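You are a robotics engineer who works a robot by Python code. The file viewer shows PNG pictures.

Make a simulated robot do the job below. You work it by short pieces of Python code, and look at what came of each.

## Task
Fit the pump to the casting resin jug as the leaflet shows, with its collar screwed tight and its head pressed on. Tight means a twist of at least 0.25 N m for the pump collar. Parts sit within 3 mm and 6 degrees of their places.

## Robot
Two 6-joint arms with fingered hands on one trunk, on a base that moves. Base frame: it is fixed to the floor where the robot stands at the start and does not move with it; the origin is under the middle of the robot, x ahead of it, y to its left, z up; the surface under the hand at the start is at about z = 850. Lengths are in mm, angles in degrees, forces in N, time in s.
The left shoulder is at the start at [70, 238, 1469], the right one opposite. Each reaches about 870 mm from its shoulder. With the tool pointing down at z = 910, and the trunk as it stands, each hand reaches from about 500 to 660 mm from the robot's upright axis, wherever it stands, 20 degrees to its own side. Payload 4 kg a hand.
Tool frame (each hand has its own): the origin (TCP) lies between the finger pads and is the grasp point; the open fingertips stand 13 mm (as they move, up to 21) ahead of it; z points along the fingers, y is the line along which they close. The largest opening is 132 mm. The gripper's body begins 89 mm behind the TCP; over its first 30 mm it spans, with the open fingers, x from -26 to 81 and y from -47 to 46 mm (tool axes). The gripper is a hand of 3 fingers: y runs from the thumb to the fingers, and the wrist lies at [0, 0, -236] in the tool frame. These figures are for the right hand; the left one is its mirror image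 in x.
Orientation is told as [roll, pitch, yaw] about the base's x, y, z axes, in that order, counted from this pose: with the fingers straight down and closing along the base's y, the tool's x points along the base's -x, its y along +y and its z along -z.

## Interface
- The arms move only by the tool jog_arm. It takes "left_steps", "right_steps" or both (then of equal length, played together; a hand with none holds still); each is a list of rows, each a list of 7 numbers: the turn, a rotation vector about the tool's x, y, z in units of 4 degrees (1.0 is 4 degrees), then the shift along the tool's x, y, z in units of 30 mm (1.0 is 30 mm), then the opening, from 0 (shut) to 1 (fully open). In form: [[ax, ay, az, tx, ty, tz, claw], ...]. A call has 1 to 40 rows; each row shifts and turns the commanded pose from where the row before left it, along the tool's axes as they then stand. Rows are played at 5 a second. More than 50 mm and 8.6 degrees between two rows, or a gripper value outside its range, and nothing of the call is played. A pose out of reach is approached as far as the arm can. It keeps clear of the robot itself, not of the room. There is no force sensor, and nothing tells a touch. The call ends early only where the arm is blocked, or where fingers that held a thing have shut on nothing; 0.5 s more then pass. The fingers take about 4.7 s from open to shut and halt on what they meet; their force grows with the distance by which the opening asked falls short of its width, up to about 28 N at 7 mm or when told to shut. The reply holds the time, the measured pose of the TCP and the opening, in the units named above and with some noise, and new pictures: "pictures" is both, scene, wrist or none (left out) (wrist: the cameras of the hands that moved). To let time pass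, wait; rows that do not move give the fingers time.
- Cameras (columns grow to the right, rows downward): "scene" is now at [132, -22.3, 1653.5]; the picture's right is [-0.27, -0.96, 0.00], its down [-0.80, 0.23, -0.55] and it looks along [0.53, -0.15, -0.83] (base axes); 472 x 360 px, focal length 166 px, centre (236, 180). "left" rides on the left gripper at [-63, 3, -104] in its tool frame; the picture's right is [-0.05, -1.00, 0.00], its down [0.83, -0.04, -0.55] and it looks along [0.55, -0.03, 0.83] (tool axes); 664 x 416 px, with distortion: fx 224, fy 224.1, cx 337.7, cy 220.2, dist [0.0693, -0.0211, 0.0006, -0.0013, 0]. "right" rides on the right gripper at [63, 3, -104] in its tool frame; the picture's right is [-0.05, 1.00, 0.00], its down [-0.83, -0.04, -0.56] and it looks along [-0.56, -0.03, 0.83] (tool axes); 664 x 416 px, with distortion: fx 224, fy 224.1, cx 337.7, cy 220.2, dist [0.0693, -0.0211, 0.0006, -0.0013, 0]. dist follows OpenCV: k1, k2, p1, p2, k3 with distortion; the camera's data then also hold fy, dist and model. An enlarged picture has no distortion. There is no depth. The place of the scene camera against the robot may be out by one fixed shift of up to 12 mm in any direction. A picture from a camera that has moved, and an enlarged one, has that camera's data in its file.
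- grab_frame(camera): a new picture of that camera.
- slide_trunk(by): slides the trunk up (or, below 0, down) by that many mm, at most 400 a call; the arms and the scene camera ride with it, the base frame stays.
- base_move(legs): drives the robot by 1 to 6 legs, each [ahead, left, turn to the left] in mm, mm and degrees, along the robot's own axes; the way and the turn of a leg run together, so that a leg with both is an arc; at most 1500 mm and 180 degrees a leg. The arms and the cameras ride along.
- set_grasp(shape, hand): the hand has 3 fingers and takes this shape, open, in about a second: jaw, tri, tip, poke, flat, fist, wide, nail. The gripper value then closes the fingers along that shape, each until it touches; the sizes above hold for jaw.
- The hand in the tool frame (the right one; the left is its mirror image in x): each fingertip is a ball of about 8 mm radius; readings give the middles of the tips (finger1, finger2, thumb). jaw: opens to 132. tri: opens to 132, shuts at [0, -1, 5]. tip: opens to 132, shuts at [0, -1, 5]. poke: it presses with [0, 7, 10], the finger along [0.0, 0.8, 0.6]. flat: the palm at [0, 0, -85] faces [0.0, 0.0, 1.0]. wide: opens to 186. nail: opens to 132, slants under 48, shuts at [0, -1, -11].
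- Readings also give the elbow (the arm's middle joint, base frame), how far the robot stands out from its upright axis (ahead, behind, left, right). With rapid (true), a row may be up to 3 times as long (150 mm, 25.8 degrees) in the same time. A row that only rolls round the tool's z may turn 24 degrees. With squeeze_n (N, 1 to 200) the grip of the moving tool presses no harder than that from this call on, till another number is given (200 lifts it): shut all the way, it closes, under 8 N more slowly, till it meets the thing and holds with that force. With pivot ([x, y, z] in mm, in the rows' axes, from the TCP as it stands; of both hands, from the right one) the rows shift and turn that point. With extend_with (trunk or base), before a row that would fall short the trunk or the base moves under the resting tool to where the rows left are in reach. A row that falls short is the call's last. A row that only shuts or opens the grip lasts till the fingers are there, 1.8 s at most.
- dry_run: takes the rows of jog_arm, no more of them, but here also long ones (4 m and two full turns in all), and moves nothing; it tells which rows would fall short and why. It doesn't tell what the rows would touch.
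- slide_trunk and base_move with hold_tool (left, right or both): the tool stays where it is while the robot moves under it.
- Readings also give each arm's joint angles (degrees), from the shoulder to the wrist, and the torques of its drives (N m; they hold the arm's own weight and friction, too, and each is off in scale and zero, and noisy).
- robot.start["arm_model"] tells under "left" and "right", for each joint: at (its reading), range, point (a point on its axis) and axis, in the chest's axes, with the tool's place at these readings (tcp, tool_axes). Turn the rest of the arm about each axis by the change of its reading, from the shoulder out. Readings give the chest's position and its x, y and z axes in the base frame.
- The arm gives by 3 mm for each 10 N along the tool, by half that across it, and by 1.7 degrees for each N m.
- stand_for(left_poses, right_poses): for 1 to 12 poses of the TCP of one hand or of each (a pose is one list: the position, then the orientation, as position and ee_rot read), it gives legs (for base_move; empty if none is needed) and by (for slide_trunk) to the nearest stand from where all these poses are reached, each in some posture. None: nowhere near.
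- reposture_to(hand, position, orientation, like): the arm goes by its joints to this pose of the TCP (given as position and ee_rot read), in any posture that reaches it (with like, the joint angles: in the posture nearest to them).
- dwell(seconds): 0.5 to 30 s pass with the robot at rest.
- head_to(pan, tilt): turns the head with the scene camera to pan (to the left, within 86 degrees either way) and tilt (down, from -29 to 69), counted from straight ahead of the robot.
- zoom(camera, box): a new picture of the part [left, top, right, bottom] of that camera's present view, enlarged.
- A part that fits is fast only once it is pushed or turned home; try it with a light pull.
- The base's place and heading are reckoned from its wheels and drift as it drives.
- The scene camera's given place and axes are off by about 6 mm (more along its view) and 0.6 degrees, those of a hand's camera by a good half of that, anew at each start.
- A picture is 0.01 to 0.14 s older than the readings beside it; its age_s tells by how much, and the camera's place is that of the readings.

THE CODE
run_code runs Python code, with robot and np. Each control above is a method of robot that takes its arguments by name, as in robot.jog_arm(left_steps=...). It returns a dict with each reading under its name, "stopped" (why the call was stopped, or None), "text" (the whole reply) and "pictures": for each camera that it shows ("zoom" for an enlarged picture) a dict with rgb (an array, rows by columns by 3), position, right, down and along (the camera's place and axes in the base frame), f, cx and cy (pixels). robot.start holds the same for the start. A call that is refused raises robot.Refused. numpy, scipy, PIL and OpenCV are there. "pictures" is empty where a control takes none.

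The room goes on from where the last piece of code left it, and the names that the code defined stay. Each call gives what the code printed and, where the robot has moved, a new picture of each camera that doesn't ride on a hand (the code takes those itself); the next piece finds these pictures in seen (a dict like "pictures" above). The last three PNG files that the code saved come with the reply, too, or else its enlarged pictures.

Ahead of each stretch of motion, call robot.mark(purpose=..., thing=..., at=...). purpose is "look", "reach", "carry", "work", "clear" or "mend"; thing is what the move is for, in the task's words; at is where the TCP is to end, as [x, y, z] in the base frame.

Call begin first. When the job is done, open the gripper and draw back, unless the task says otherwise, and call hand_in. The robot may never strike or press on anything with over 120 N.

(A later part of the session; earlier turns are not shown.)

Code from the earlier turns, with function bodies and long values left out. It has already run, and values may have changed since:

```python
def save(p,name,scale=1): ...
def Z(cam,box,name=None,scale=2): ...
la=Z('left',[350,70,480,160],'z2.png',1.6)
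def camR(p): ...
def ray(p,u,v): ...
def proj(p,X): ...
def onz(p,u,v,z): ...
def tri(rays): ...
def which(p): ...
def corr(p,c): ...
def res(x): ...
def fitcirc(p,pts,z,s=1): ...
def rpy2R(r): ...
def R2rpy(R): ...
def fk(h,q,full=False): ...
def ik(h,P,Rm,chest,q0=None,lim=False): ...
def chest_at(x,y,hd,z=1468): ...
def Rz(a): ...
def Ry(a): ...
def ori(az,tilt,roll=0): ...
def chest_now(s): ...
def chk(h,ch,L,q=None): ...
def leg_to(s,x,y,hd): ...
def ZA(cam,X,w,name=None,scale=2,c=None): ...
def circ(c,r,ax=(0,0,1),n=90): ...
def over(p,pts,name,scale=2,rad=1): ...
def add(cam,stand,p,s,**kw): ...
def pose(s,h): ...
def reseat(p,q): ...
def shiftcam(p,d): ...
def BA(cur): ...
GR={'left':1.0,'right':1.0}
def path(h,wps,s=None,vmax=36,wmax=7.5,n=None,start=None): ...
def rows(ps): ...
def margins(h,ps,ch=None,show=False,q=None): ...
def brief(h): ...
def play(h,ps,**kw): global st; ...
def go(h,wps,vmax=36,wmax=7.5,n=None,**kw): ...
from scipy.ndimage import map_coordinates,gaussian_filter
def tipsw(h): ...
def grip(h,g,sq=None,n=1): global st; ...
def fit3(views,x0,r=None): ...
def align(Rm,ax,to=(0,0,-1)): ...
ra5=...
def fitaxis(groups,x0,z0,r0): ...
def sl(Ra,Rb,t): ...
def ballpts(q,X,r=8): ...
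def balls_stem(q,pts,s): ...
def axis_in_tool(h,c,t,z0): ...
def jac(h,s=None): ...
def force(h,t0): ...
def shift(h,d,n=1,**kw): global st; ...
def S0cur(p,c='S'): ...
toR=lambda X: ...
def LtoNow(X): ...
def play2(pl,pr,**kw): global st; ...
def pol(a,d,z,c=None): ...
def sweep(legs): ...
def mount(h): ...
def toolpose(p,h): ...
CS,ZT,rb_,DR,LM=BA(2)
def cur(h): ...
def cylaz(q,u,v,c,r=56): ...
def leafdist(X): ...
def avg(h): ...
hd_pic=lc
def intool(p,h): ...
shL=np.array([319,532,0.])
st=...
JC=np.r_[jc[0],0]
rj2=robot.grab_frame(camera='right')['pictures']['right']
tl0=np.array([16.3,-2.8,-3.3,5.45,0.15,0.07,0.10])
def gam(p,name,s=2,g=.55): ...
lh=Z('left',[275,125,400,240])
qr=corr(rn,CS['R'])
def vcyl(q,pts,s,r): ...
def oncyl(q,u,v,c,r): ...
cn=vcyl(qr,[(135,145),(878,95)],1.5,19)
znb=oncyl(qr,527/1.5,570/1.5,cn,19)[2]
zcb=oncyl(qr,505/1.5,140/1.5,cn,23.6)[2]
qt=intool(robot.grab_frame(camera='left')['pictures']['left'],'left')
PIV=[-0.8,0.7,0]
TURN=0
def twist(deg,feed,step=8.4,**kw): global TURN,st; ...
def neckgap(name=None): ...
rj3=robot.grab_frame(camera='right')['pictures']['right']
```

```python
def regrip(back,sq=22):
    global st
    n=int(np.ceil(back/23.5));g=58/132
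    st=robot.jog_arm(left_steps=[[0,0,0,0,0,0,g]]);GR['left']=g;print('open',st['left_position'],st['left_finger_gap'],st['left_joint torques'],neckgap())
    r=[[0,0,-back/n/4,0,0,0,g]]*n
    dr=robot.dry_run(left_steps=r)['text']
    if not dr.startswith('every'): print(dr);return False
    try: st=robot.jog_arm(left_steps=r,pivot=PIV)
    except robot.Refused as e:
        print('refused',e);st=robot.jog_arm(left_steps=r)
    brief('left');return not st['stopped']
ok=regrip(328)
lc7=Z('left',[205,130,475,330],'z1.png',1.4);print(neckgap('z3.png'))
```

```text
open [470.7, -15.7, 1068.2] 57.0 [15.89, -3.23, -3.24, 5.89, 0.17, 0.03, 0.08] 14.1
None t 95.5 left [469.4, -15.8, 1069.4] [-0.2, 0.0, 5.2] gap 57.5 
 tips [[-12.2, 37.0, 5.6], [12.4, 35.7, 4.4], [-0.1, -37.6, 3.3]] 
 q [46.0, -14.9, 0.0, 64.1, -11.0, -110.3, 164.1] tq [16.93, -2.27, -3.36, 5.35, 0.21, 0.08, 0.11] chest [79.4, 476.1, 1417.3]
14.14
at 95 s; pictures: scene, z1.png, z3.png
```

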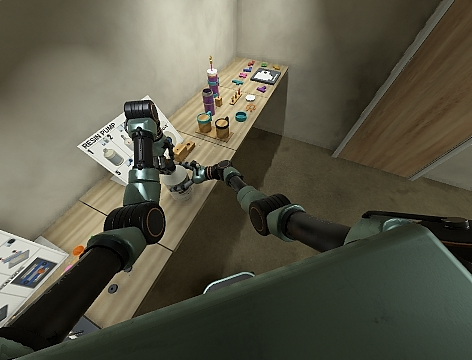

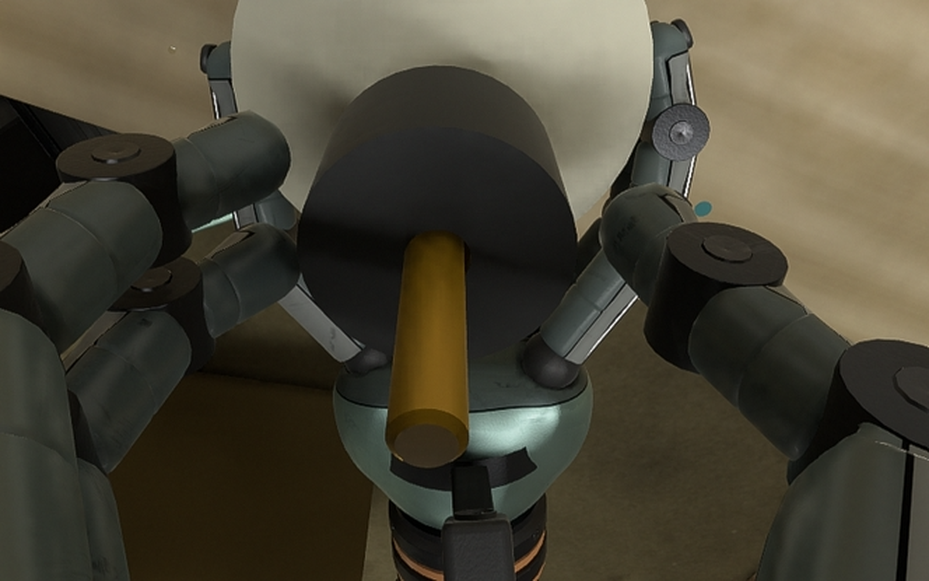

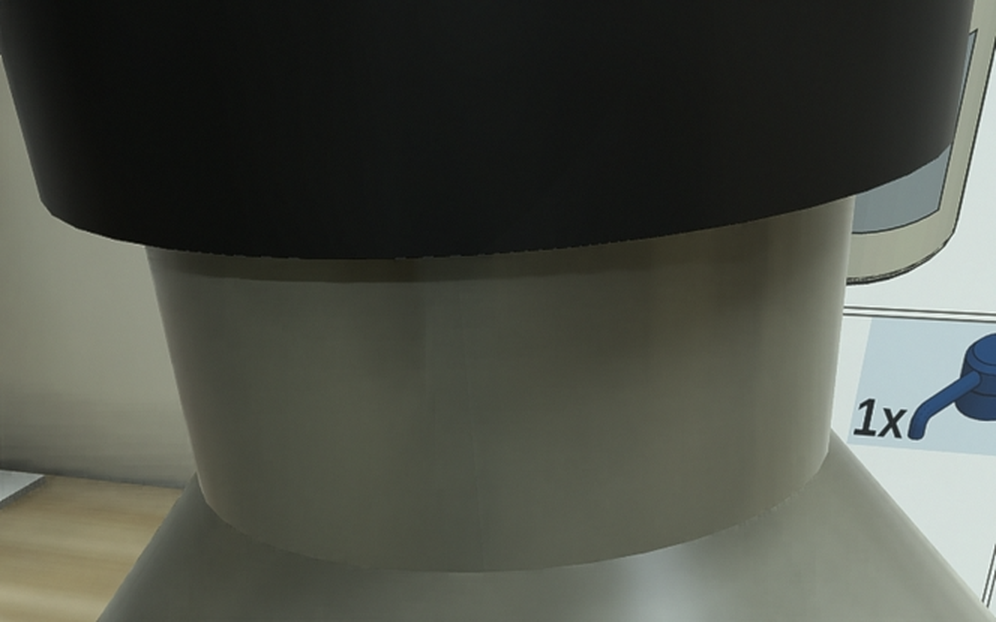

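```python
grip('left',30,15)
def rundown():
    while st['left_joint angles'][6]>-160:
        a=min(55,st['left_joint angles'][6]+165);F=twist(a,a*4.2/360)
        if st['stopped'] or abs(st['left_joint torques'][6]-.1)>.18 or np.abs(F).max()>14:return True
    return False
print(rundown())
neckgap('z3.png');lc6=Z('left',[205,130,475,330],'z1.png',1.4);rj3=robot.grab_frame(camera='right')['pictures']['right'];save(rj3,'r.png',1.5)
```

```text
None t 96.5 left [469.5, -15.7, 1069.0] [-0.4, 0.1, 5.0] gap 41.3 
 tips [[-11.7, 28.7, 4.8], [12.7, 27.0, 4.1], [-0.3, -28.4, 2.6]] 
 q [46.0, -14.9, 0.0, 64.1, -11.0, -110.2, 163.8] tq [17.3, -2.74, -3.19, 6.06, 0.08, 0.07, 0.08] chest [79.4, 476.2, 1417.3]
turn 381 None J7 108.6 yaw [-0.4, -0.2, -50.0] T7 -0.05 F [-1.66  2.58  0.36] pos [469.4, -14.6, 1068.9] gap 13.47
turn 436 None J7 53.4 yaw [-0.2, -0.2, -105.3] T7 -0.06 F [-0.22  4.65 -0.07] pos [470.0, -13.5, 1068.1] gap 12.8
turn 491 None J7 -1.6 yaw [0.2, -0.2, -160.2] T7 -0.05 F [ 2.11  2.15 -0.32] pos [471.8, -12.4, 1067.3] gap 12.26
turn 546 None J7 -56.6 yaw [0.1, 0.2, 144.8] T7 -0.06 F [2.96 0.93 0.  ] pos [472.9, -14.7, 1067.2] gap 11.68
turn 601 None J7 -111.8 yaw [-0.2, 0.3, 89.5] T7 -0.05 F [ 2.27 -2.   -0.39] pos [473.0, -15.4, 1066.9] gap 11.11
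turn 654.2 None J7 -164.5 yaw [-0.2, 0.2, 36.6] T7 -0.06 F [1.39 2.18 2.89] pos [469.6, -16.4, 1064.4] gap 10.43
False
at 107 s; pictures: scene, z3.png, z1.png, r.png
```

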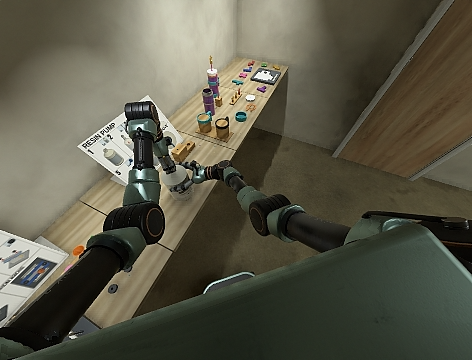

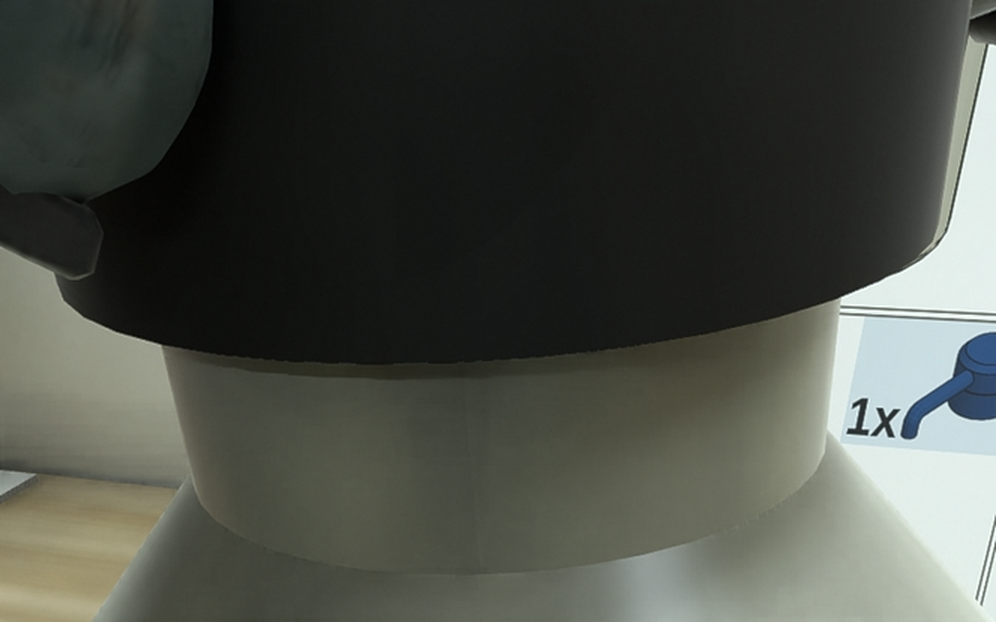

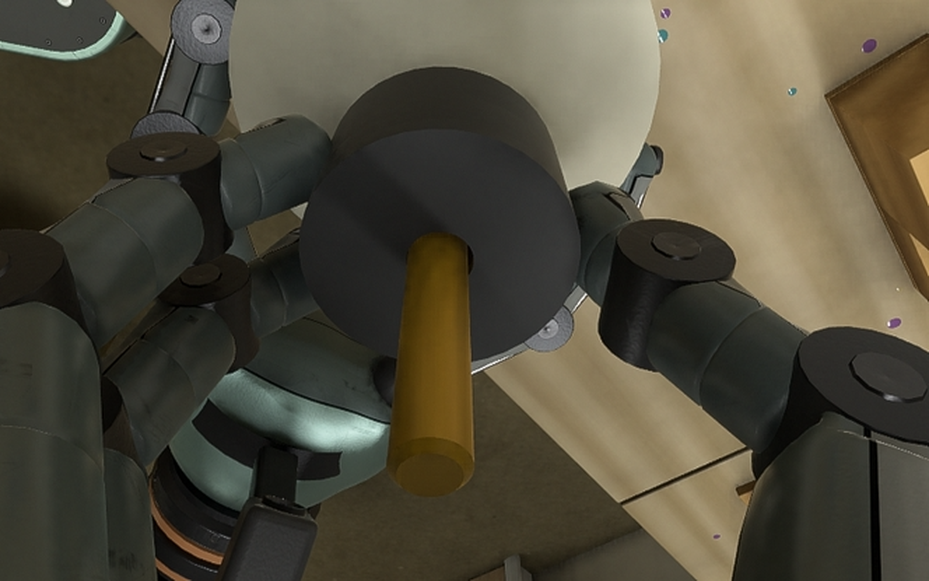

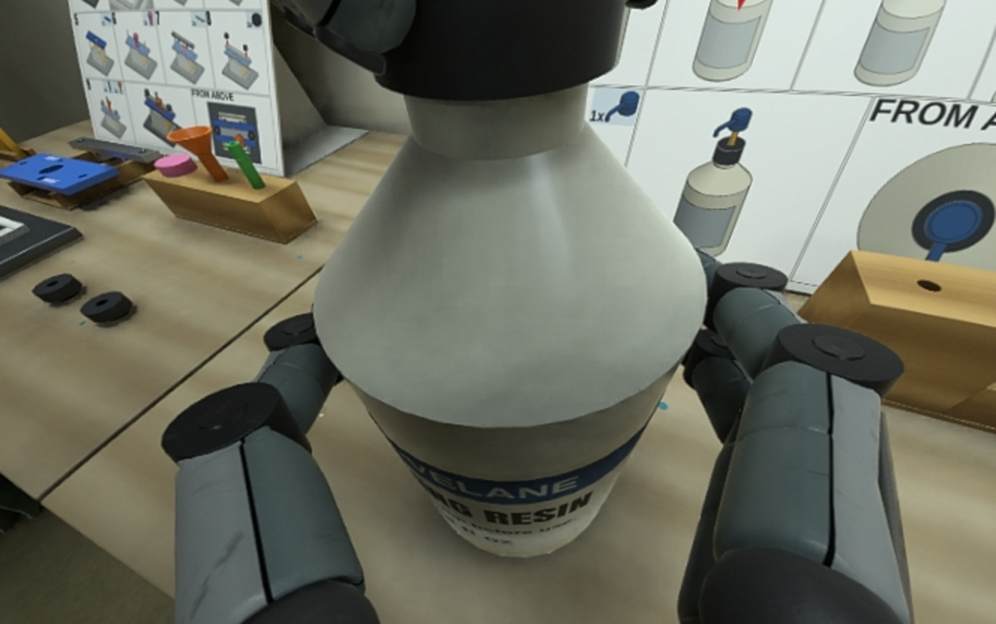

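```python
if regrip(329):
    grip('left',30,15);print(rundown())
neckgap('z3.png');lc6=Z('left',[205,130,475,330],'z1.png',1.4);rj3=robot.grab_frame(camera='right')['pictures']['right'];save(rj3,'r.png',1.5);brief('right')
```

```text
open [469.5, -16.3, 1063.9] 57.6 [16.13, -2.24, -3.26, 5.89, 0.14, 0.0, 0.08] 10.5
None t 111.5 left [469.7, -16.4, 1063.4] [-0.6, 0.0, 5.8] gap 57.7 
 tips [[-11.5, 36.7, 4.7], [11.9, 35.7, 4.9], [0.1, -38.2, 4.1]] 
 q [45.5, -14.9, 0.0, 64.3, -11.1, -109.6, 164.7] tq [16.66, -2.73, -3.23, 5.61, 0.09, 0.15, 0.09] chest [80.0, 475.3, 1416.8]
None t 112.6 left [469.0, -16.4, 1064.1] [-0.5, 0.0, 5.7] gap 41.2 
 tips [[-11.9, 28.2, 4.8], [11.9, 26.2, 3.6], [0.0, -27.7, 2.9]] 
 q [45.4, -14.9, 0.0, 64.2, -11.1, -109.6, 164.5] tq [16.83, -2.91, -3.35, 6.21, 0.12, 0.12, 0.08] chest [80.0, 475.3, 1416.8]
turn 709.2 None J7 109.4 yaw [-0.2, 0.0, -49.5] T7 -0.07 F [-1.34  1.68 -1.02] pos [469.7, -13.9, 1064.5] gap 9.89
turn 764.2 None J7 54.2 yaw [0.1, -0.4, -104.4] T7 -0.05 F [ 0.45  2.38 -0.09] pos [470.0, -11.3, 1063.9] gap 9.25
turn 819.2 None J7 -0.6 yaw [0.0, -0.2, -159.3] T7 -0.04 F [ 1.37  4.22 -0.19] pos [470.4, -12.8, 1062.8] gap 8.56
turn 874.2 None J7 -55.9 yaw [0.2, 0.4, 145.4] T7 -0.01 F [ 2.   -1.19 -0.99] pos [471.3, -14.2, 1061.0] gap 8.0
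turn 929.2 None J7 -109.8 yaw [-0.1, 0.3, 91.4] T7 -0.57 F [ 2.54 -1.49  0.52] pos [470.5, -16.3, 1060.9] gap 7.58
True
None t 121.4 right [467.6, -15.9, 977.1] [0.1, 75.9, -169.4] gap 104.1 
 tips [[12.2, 58.8, 5.1], [-11.9, 60.2, 4.7], [0.1, -63.0, 3.5]] 
 q [33.6, -12.7, 0.0, 35.2, 74.2, -58.6, -15.5] tq [14.25, -4.34, 0.26, 5.23, 0.51, -0.21, 0.04] chest [79.5, 475.4, 1415.9]
at 121 s; pictures: scene, z3.png, z1.png, r.png
```

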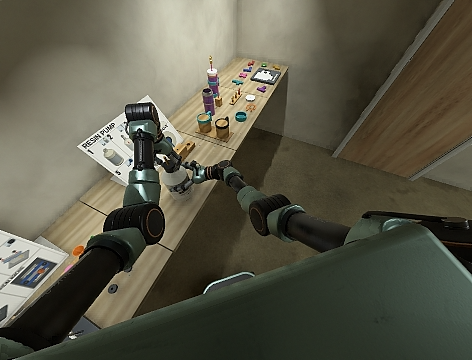

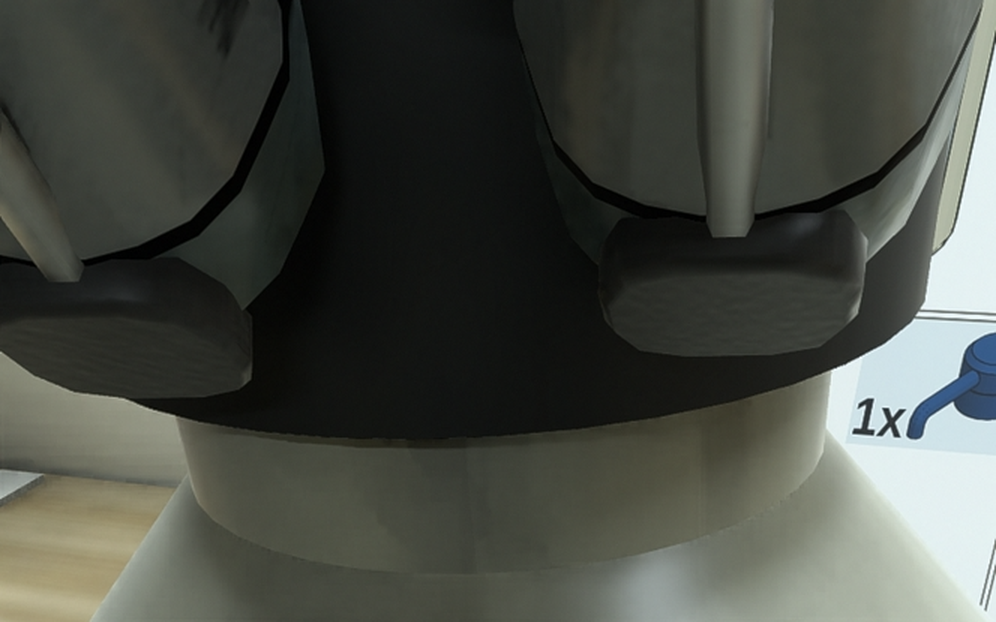

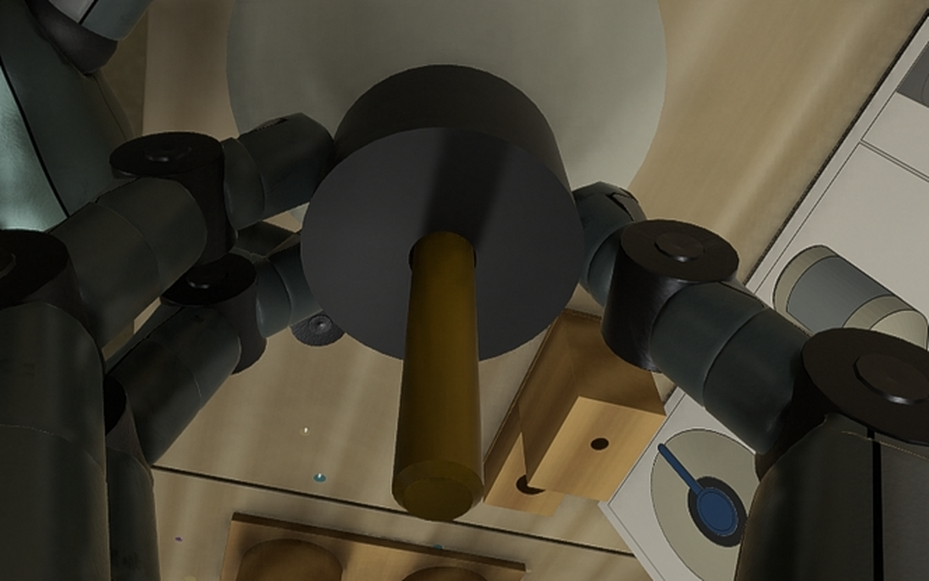

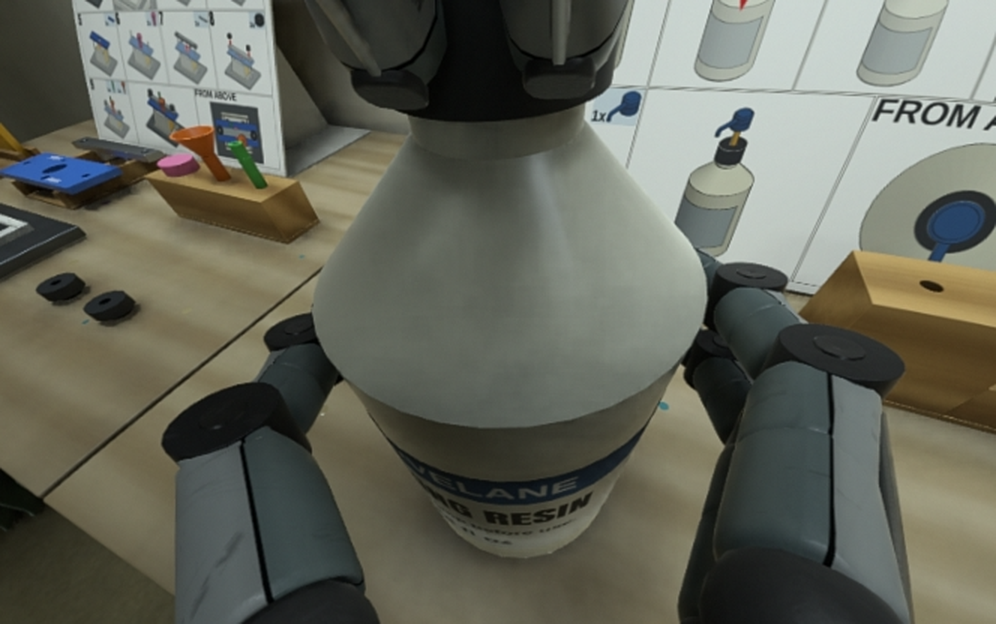

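```python
robot.mark(purpose='clear',thing='pump collar',at=[470,-15,1095])
st=robot.jog_arm(left_steps=[[0,0,0,0,0,0,58/132],[0,0,0,0,0,0,58/132]],right_steps=[[0,0,0,0,0,0,GR['right']],[0,0,0,0,0,0,1.0]]);GR['left']=58/132;GR['right']=1.0
brief('left');brief('right');print(neckgap('z3.png'))
q5=shiftcam(corr(ra5,CS['R']),DR[1]);a=onz(q5,831/1.6,218/1.6,868);b=onz(q5,922/1.6,164/1.6,868);print('spout',a,b,np.degrees(np.arctan2(*(a-b)[1::-1]))%360)
q5=S0cur(la,'L');a=onz(q5,582/1.6,456/1.6,868);b=onz(q5,443/1.6,359/1.6,868);print('spout',a,b,np.degrees(np.arctan2(*(a-b)[1::-1]))%360)
q5=corr(hd_pic,CS['L']);print('head',fitcirc(q5,[(520,580),(661,579),(589,526),(589,635)],874.9,1.6),fitcirc(q5,[(504,570),(675,566),(588,502)],872,1.6))
HD=LM['head'].copy();print(HD)
P,R=avg('left');y0=R2rpy(R)[2]
pl=path('left',[(P+[0,0,18],ori(y0+50,0),None),(np.r_[P[:2],1096],ori(y0+98,0),None),(pol(-68.5,567,1093,shL),ori(212,0),None),(np.r_[HD[:2]+[-8,-8],1030],ori(234,0),None),(np.r_[HD[:2],950],None,None)],vmax=26,wmax=8,start=(P,R))
Pr,Rr=avg('right');n=len(pl)-1
pr=path('right',[(Pr-Rz(10.5)@[60,0,-3],None,None),(Pr-Rz(10.5)@[105,0,-25],None,None),((331,-39,1052),ori(10,88,180),None)],n=15,start=(Pr,Rr));pr+= [pr[-1]]*(n-15)
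print(n,robot.dry_run(left_steps=rows(pl),right_steps=rows(pr))['text'],margins('left',pl))
```

```text
None t 123.5 left [470.0, -15.9, 1060.4] [0.0, 0.1, 90.5] gap 58.3 
 tips [[-11.9, 36.3, 4.7], [11.7, 37.2, 4.7], [-0.4, -37.4, 3.9]] 
 q [45.7, -14.6, 0.0, 63.2, -10.8, -109.1, -110.6] tq [16.47, -2.49, -3.46, 5.78, 0.15, 0.03, 0.11] chest [79.3, 476.0, 1415.9]
None t 123.5 right [468.9, -15.5, 977.6] [-0.1, 75.9, -169.6] gap 131.3 
 tips [[12.3, 73.6, 4.0], [-11.3, 73.7, 5.6], [-0.2, -74.7, 3.6]] 
 q [33.8, -12.7, 0.0, 34.8, 74.5, -58.6, -15.7] tq [15.9, -2.93, 0.32, 5.05, 0.76, -0.24, 0.01] chest [79.3, 476.0, 1415.9]
12.17
spout [585.98  20.9  868.  ] [605.58  52.85 868.  ] 238.4688970429857
spout [587.83  21.63 868.  ] [604.89  53.6  868.  ] 241.91551575545714
head [615.35  68.11  13.06] [615.61  68.19  15.99]
[613.56  68.93 874.95]
25 every row is in reach
left fingertips at the last pose, as now bent (base frame): [[637.0, 38.0, 946.0], [651.0, 57.0, 946.0], [584.0, 91.0, 947.0]]
right fingertips at the last pose, as now bent (base frame): [[347.0, -110.0, 1065.0], [346.0, -110.0, 1041.0], [320.0, 36.0, 1053.0]] [6.5, 6.4, 6.0, 5.6, 5.2, 4.8, 4.5, 4.1, 3.6, 3.2, 2.7, 2.2, 1.9, 1.7, 1.7, 1.6, 1.6, 1.7, 2.2, 3.2, 4.8, 7.3, 10.8, 14.7, 18.3, 20.4]
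at 124 s; pictures: scene, z3.png
```

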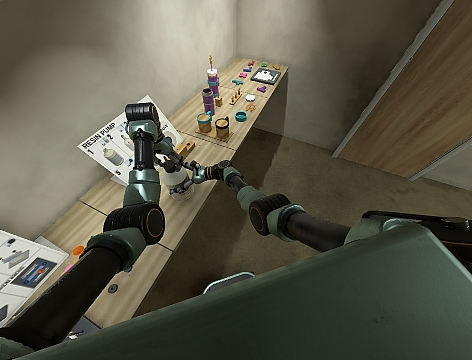

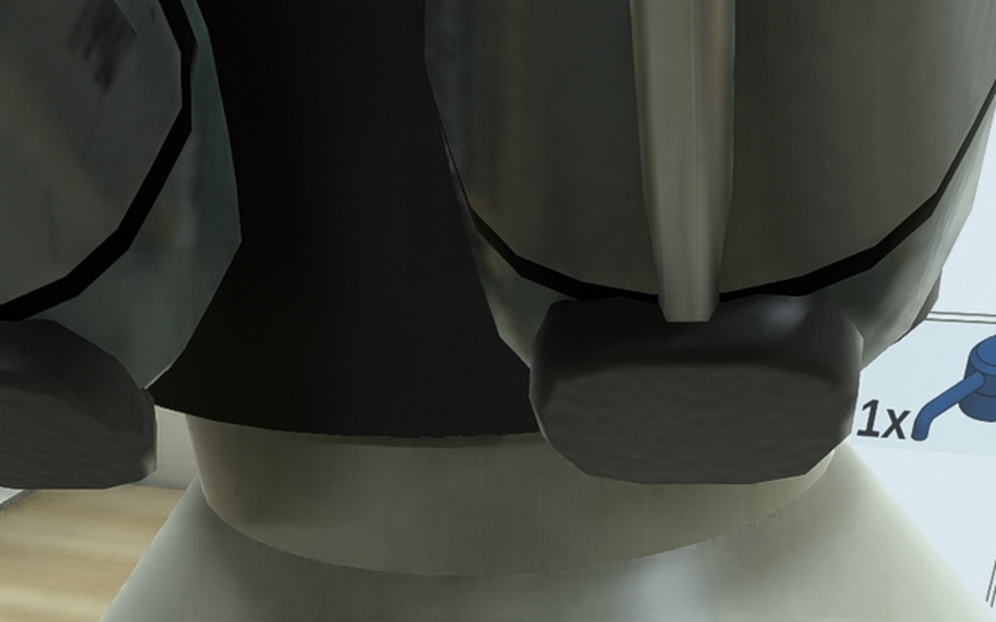

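```python
HD=np.array([614.8,68.3,874.9])
pl=path('left',[(P+[0,0,20],ori(y0+50,0),None),(np.r_[P[:2],1096],ori(y0+98,0),None),(pol(-68.5,567,1093,shL),ori(212,0),None),(np.r_[HD[:2]+[-8,-8],1030],ori(240,0),None),(np.r_[HD[:2],940],None,None)],vmax=26,wmax=8,start=(P,R))
n=len(pl)-1;pr=pr[:16]+[pr[15]]*(n-15)
def jugdist(X):
    r=np.linalg.norm(X[:2]-JC[:2]);prof=[(56,850,1001),(38,1001,1020),(24,1020,1075),(5,1075,1121)]
    return min(np.hypot(max(0,r-a),max(0,X[2]-z1,z0-X[2])) for a,z0,z1 in prof)
cl=[round(min([jugdist(p+r@v)-rad for v,rad in(([0,-37,4],8),([12,37,5],8),([-12,37,5],8),([-68,3,-112],22))])) for p,r,g in pl];print(cl)
dr=robot.dry_run(left_steps=rows(pl),right_steps=rows(pr))['text'];print(dr)
if dr.startswith('every') and min(cl)>=3:
    robot.mark(purpose='reach',thing='pump head',at=[615,68,868])
    play2(pl,pr)
    if not st['stopped']:
        st=robot.slide_trunk(by=-35);brief('left')
        lh=ZA('left',HD+[-8,-14,0],240);over(corr(lh,CS['L']),[circ(HD,13)],'z1.png',1.8);rj=ZA('right',[470,-15,990],400,'z3.png',1.8);sh_=ZA('scene',HD+[-30,-20,50],80,'z2.png',2)
```

```text
[4, 4, 4, 4, 4, 4, 5, 5, 5, 7, 9, 11, 13, 13, 12, 18, 32, 49, 59, 64, 73, 80, 73, 69, 64, 56]
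every row is in reach
left fingertips at the last pose, as now bent (base frame): [[641.0, 40.0, 936.0], [654.0, 60.0, 936.0], [583.0, 87.0, 937.0]]
right fingertips at the last pose, as now bent (base frame): [[347.0, -110.0, 1065.0], [346.0, -110.0, 1041.0], [320.0, 36.0, 1053.0]]
None t 128.9 left [616.4, 67.5, 939.9] [-0.1, -0.4, -120.0] gap 58.3 
 tips [[-11.9, 36.3, 4.7], [11.7, 37.2, 4.7], [-0.4, -37.4, 3.9]] 
 q [39.3, 4.8, 0.0, 54.0, 4.1, -93.1, 29.1] tq [15.26, 1.15, -3.14, 6.35, 0.1, 0.03, 0.12] chest [79.3, 476.0, 1416.2]
None t 128.9 right [327.7, -38.0, 1054.0] [0.7, 87.9, -168.9] gap 131.7 
 tips [[12.3, 73.6, 4.0], [-11.3, 73.7, 5.6], [-0.4, -75.9, 4.4]] 
 q [16.0, 1.1, 0.0, 69.8, 90.2, -72.5, -3.9] tq [12.28, 0.22, 0.29, 5.57, 0.93, -0.05, 0.0] chest [79.3, 476.0, 1416.2]
None t 130.0 left [615.2, 69.1, 907.1] [0.0, -0.4, -120.0] gap 58.3 
 tips [[-11.9, 36.3, 4.7], [11.7, 37.2, 4.7], [-0.4, -37.4, 3.9]] 
 q [39.3, 4.8, 0.0, 54.2, 4.1, -93.3, 29.1] tq [15.21, 2.07, -3.33, 5.63, 0.24, 0.14, 0.05] chest [78.8, 476.0, 1382.2]
at 130 s; pictures: scene, z1.png, z3.png, z2.png
```

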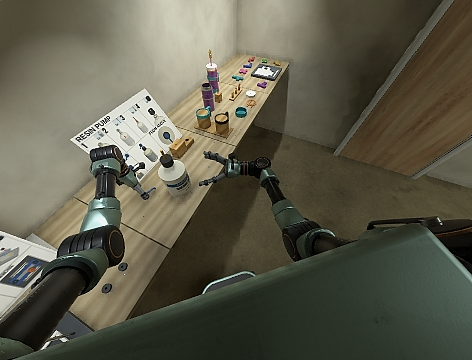

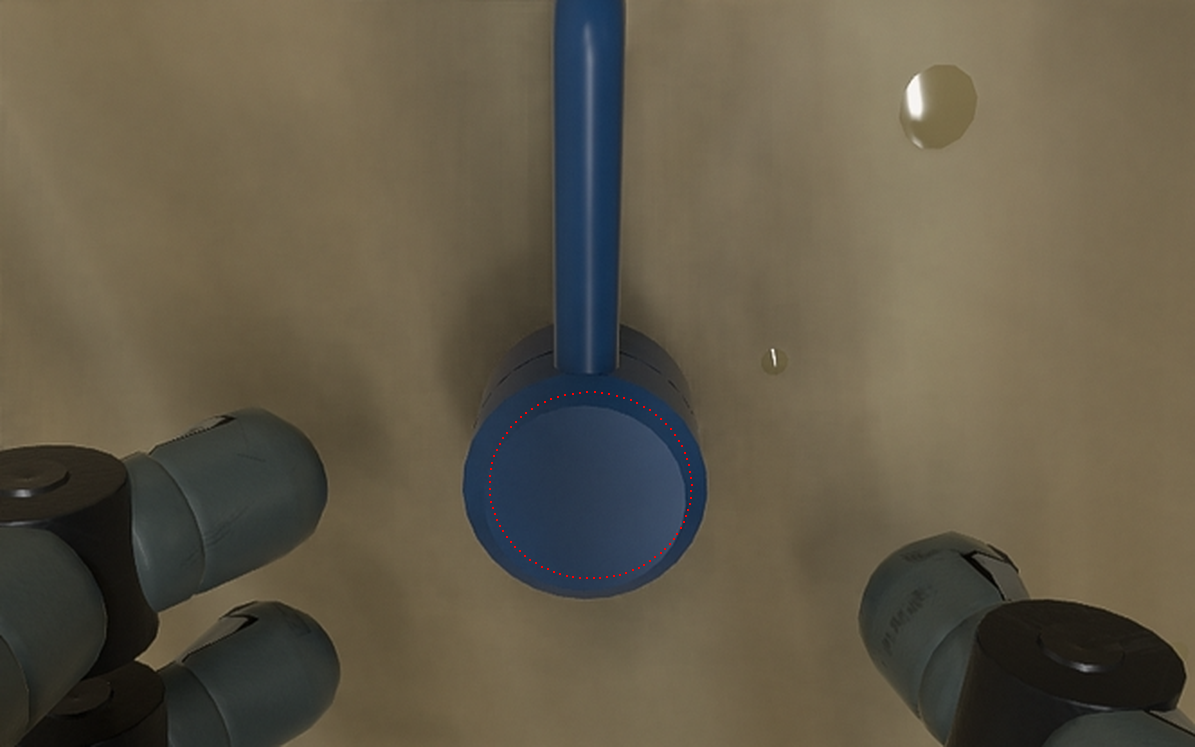

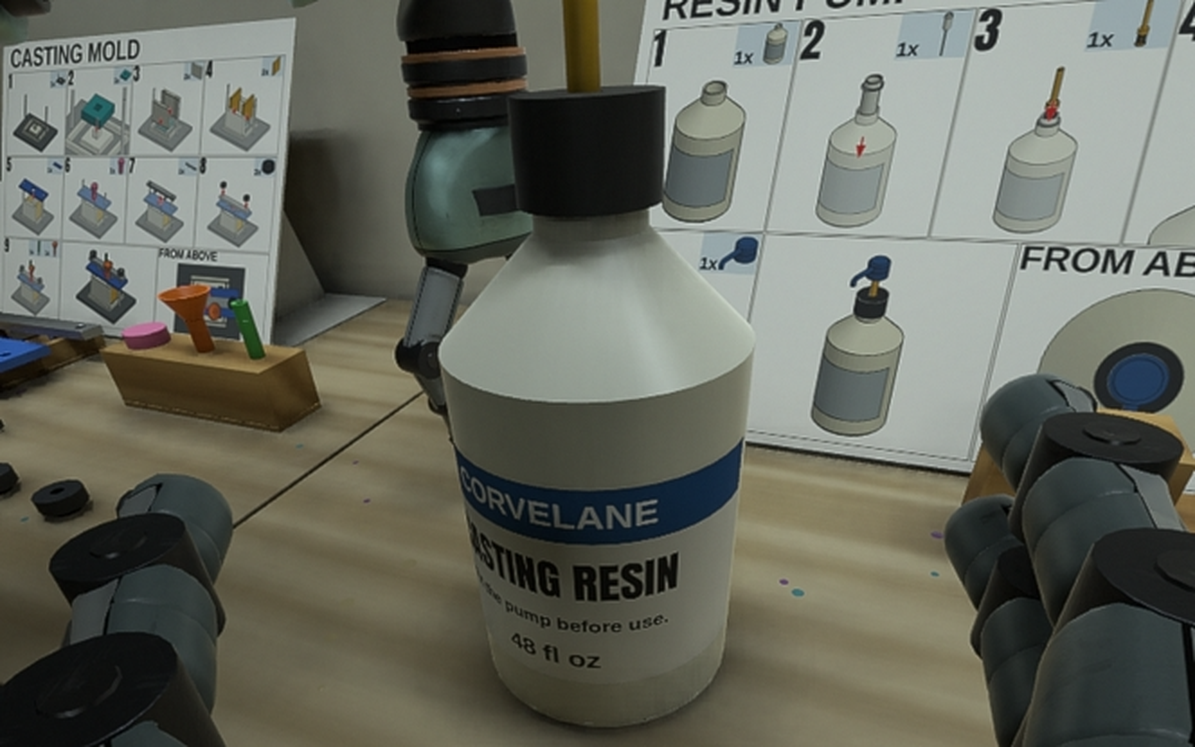

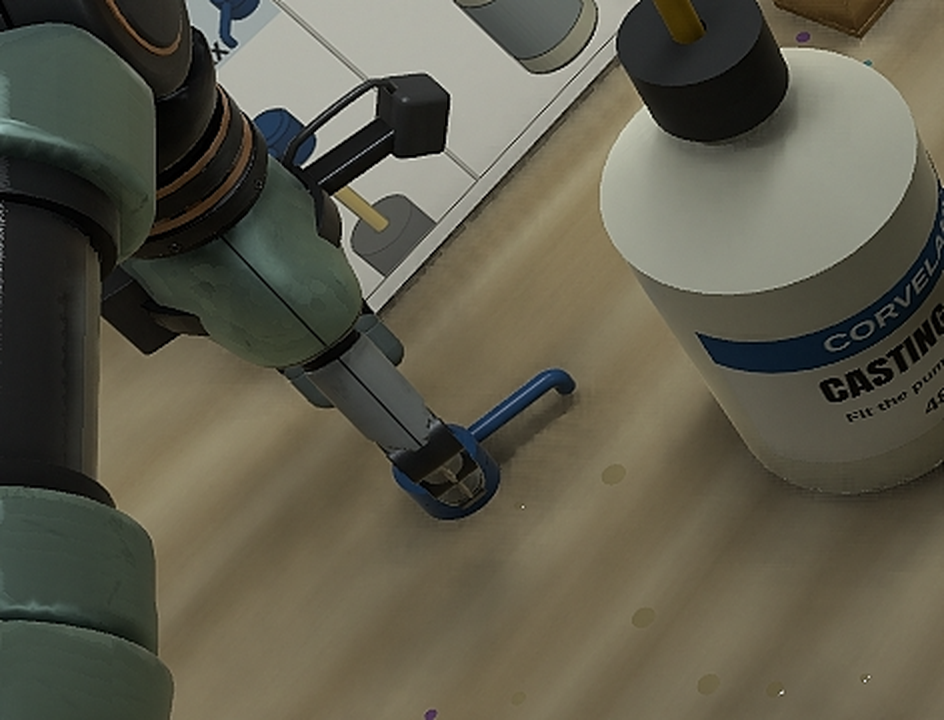

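```python
P,R=avg('left');qt=intool(lh,'left');c=fitcirc(qt,[(485,497),(686,496),(586,405)],P[2]-874.9,1.8);print(c,fitcirc(qt,[(463,488),(707,486),(586,599),(500,567),(672,566)],P[2]-872,1.8))
Hw=P+R@np.r_[c[:2],P[2]-874.9];print(Hw)
Dh=ori(240,0);Pg=np.r_[Hw[:2],870]-Dh@[-0.5,1.0,0]
ps=path('left',[(Pg+[0,0,22],Dh,54),(Pg,Dh,48)],vmax=10,start=(P,R))
dr=robot.dry_run(left_steps=rows(ps))['text'];print(dr)
if dr.startswith('every'):
    play('left',ps);HB=[200,60,480,290]
    lh2=Z('left',HB,'z1.png',1.8);sh_=ZA('scene',HD+[-8,-12,0],40,'z2.png',2);print(avg('left')[0],Pg)
```

```text
[ 1.93  0.95 13.08] [ 2.23  1.07 16.15]
[616.61  69.88 874.89]
every row is in reach
left fingertips at the last pose, as now bent (base frame): [[642.0, 42.0, 864.0], [655.0, 62.0, 864.0], [584.0, 89.0, 865.0]]
None t 131.6 left [616.4, 69.5, 868.7] [0.0, 0.4, -119.9] gap 47.7 
 tips [[-13.0, 31.4, 5.3], [12.2, 31.6, 5.4], [-0.4, -33.2, 4.2]] 
 q [40.7, 4.5, 0.0, 45.1, 3.1, -85.9, 28.7] tq [16.07, 1.01, -3.37, 6.06, 0.08, 0.04, 0.14] chest [79.0, 475.7, 1382.2]
[616.45  69.72 867.89] [616.    70.82 870.  ]
at 132 s; pictures: scene, z1.png, z2.png
```

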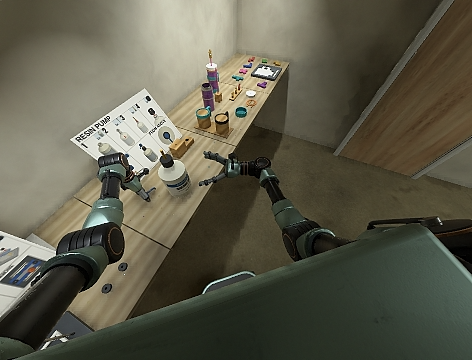

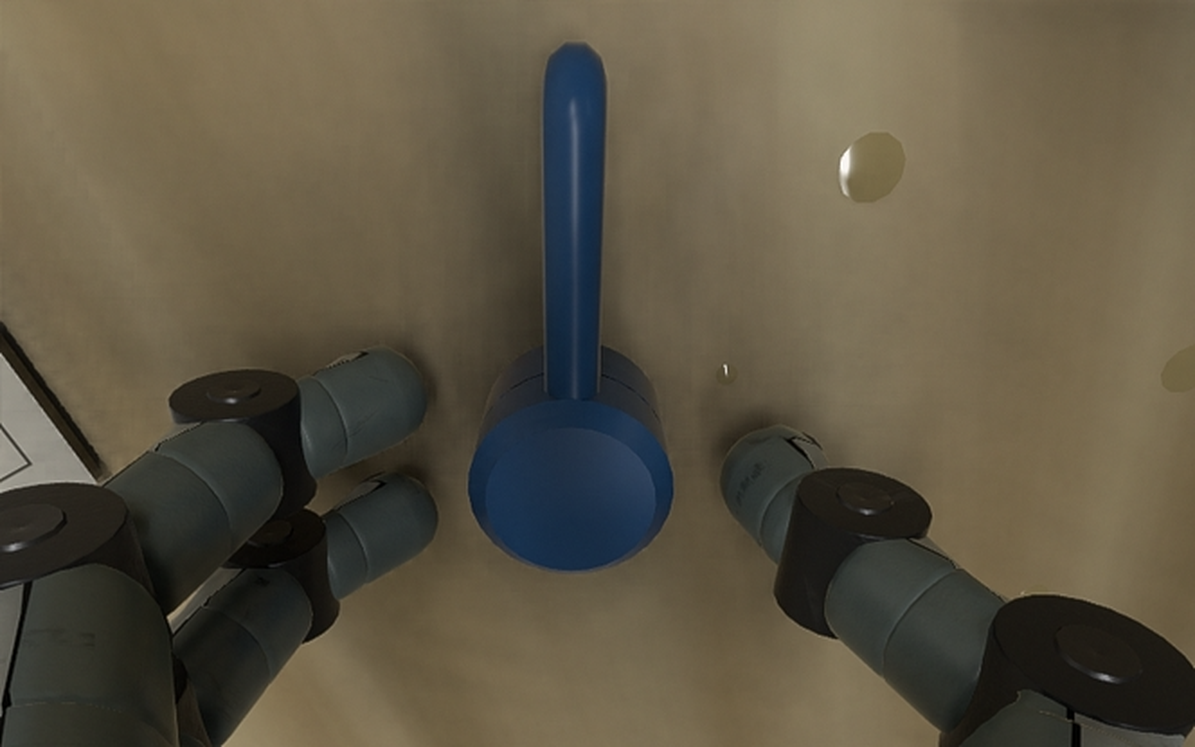

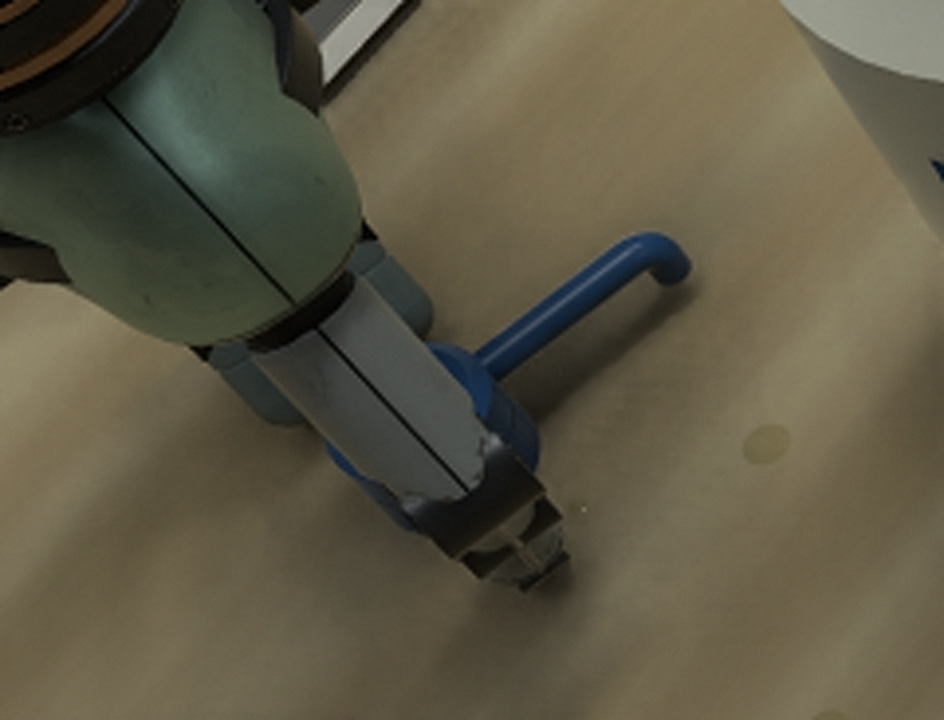

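```python
qt=intool(lh2,'left');c=fitcirc(qt,[(486,498),(656,497),(571,427),(571,567)],-6.5,1.8);print(c)
st=robot.jog_arm(left_steps=[[0,0,0,float(c[0]+.3)/30,float(c[1]-1.0)/30,-1.5/30,38/132],[0,0,0,0,0,0,12/132]],squeeze_n=24);GR['left']=12/132;brief('left')
lh3=Z('left',HB,'z1.png',1.8);sh_=ZA('scene',HD+[-8,-12,0],40,'z2.png',2)
```

```text
[-0.24  0.52 13.  ]
None t 133.0 left [617.1, 70.3, 868.6] [0.0, 0.4, -119.9] gap 26.3 
 tips [[-11.9, 21.7, 4.9], [12.4, 19.5, 5.5], [0.4, -19.4, 2.7]] 
 q [40.5, 4.5, 0.0, 45.8, 3.2, -86.3, 28.8] tq [15.93, 1.05, -3.26, 6.0, 0.16, 0.0, 0.1] chest [79.1, 475.6, 1382.2]
at 133 s; pictures: scene, z1.png, z2.png
```

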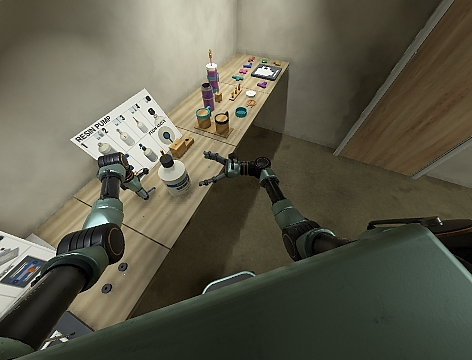

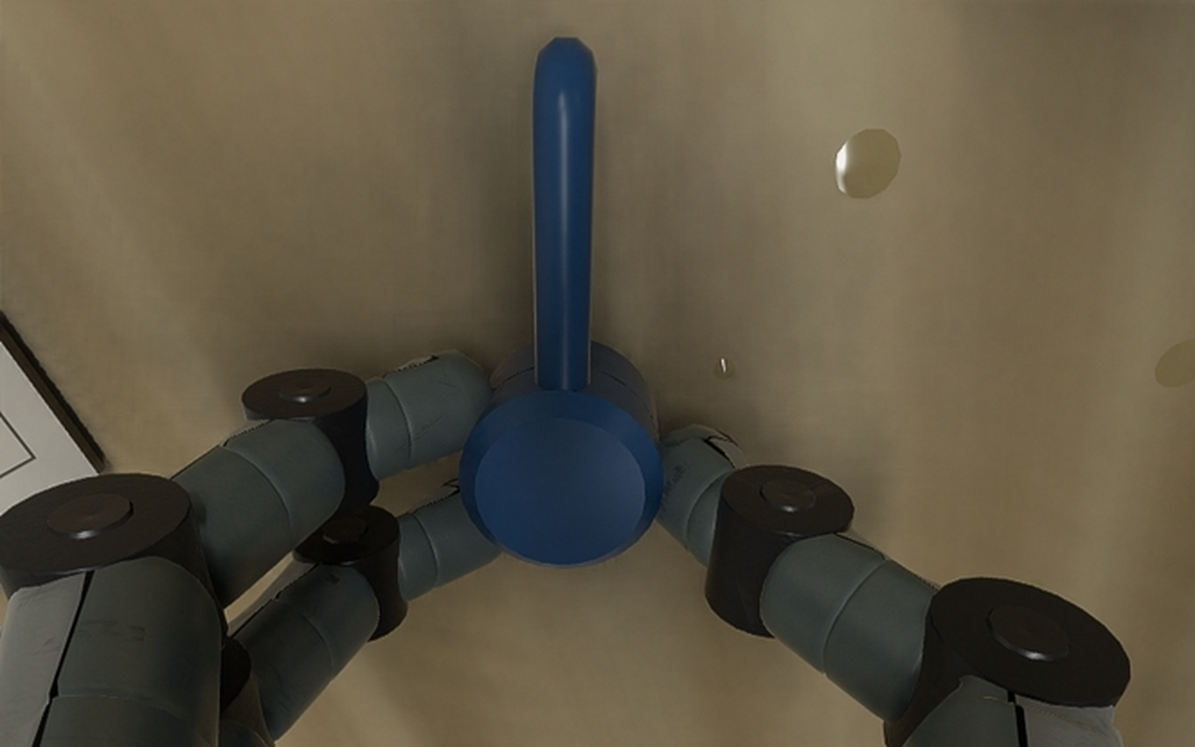

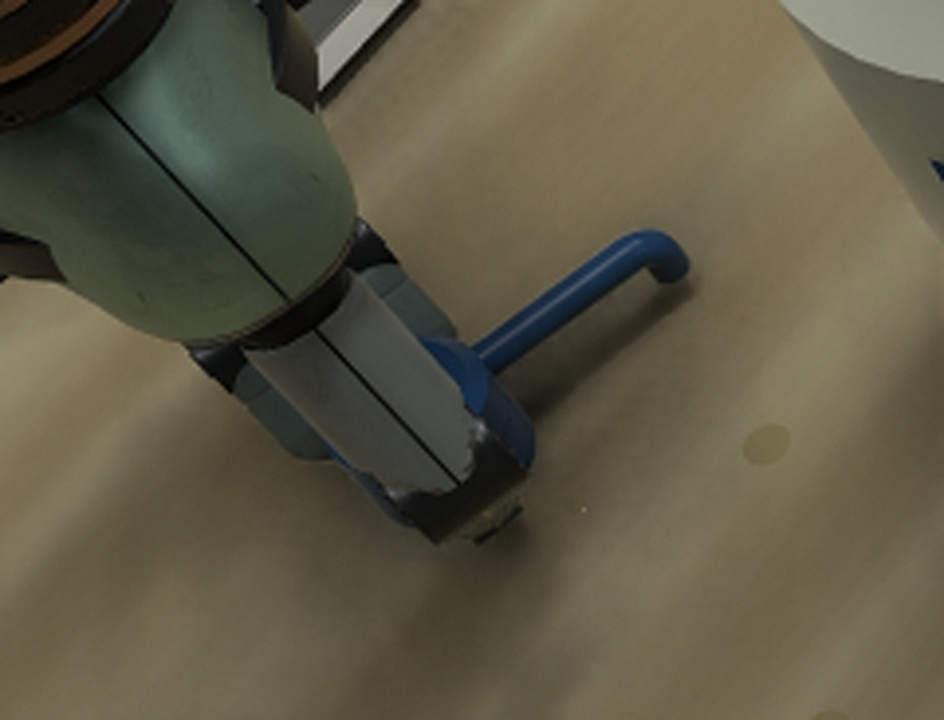

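```python
qr=corr(rj,CS['R']);jc=vcyl(qr,[(441,370),(753,345),(490,660),(726,640)],1.8,56)
LAZ=(cylaz(qr,511/1.8,640/1.8,jc)+cylaz(qr,601/1.8,661/1.8,jc))/2;print(jc,LAZ,(cylaz(qr,460/1.8,476/1.8,jc)+cylaz(qr,658/1.8,512/1.8,jc))/2)
qt=intool(lh3,'left');a=onz(qt,565/1.8,80/1.8,1);b=onz(qt,563/1.8,370/1.8,1);sp_t=a-b;print('spout in tool',sp_t)
robot.mark(purpose='carry',thing='pump head',at=[470.5,-14.5,1128])
st=robot.slide_trunk(by=92);brief('left')
P,R=avg('left');Dh=ori(165.5,0);print(np.degrees(np.arctan2(*(Dh@sp_t)[1::-1])))
Pov=np.array([470.8,-14.2,1151])-Dh@[-0.5,2,0]
pl=path('left',[(pol(-58.5,556,1060,shL),ori(216,0),None),(pol(-62.5,564,1132,shL),ori(192,0),None),(pol(-69,567,1151,shL),ori(172,0),None),(Pov,Dh,None)],vmax=24,start=(P,R))
cl=[round(min([jugdist(p+r@v)-rad for v,rad in(([0,0,10],20),([-58,0,14],7),([-68,3,-112],22))])) for p,r,g in pl];print(cl)
dr=robot.dry_run(left_steps=rows(pl))['text'];print(dr,margins('left',pl))
```

```text
[468.99 -14.58] 167.05810027639853 165.78061578714747
spout in tool [-37.44   0.91   0.  ]
None t 134.7 left [616.1, 71.1, 960.9] [-0.1, 0.4, -119.9] gap 26.0 
 tips [[-12.5, 21.4, 4.6], [12.4, 19.5, 5.5], [0.4, -19.4, 2.7]] 
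 q [40.3, 4.5, 0.0, 46.0, 3.2, -86.4, 28.7] tq [15.5, 1.05, -3.33, 6.1, 0.17, -0.07, 0.13] chest [79.5, 475.3, 1473.9]
166.89070071973012
[59, 57, 53, 49, 47, 54, 63, 55, 52, 50, 34, 23, 20, 13, 1, 0]
every row is in reach
left fingertips at the last pose, as now bent (base frame): [[456.0, -30.0, 1147.0], [480.0, -34.0, 1147.0], [478.0, 6.0, 1149.0]] [27.4, 27.3, 23.6, 19.8, 16.3, 13.0, 10.0, 7.2, 4.8, 3.2, 2.3, 1.7, 1.5, 1.6, 1.6, 1.6]
at 135 s; pictures: scene
```

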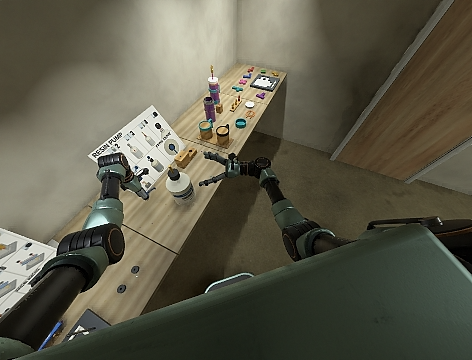

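```python
play('left',pl);ST=np.array([470.8,-14.5,1121])
lh4=Z('left',HB,'z1.png',1.8);sh4=ZA('scene',ST+[-8,0,0],34,'z2.png',2.5);rh4=ZA('right',ST+[0,0,-2],170,'z3.png',1.8)
```

```text
None t 138.2 left [473.4, -13.8, 1150.6] [-0.2, -0.1, 165.7] gap 25.0 
 tips [[-12.5, 21.4, 4.6], [12.4, 19.5, 5.5], [0.4, -19.4, 2.7]] 
 q [48.0, -14.5, 0.0, 65.5, -10.6, -114.0, -35.7] tq [16.11, -2.44, -3.28, 5.99, 0.23, -0.1, 0.08] chest [77.7, 474.4, 1473.6]
at 138 s; pictures: scene, z1.png, z2.png, z3.png
```

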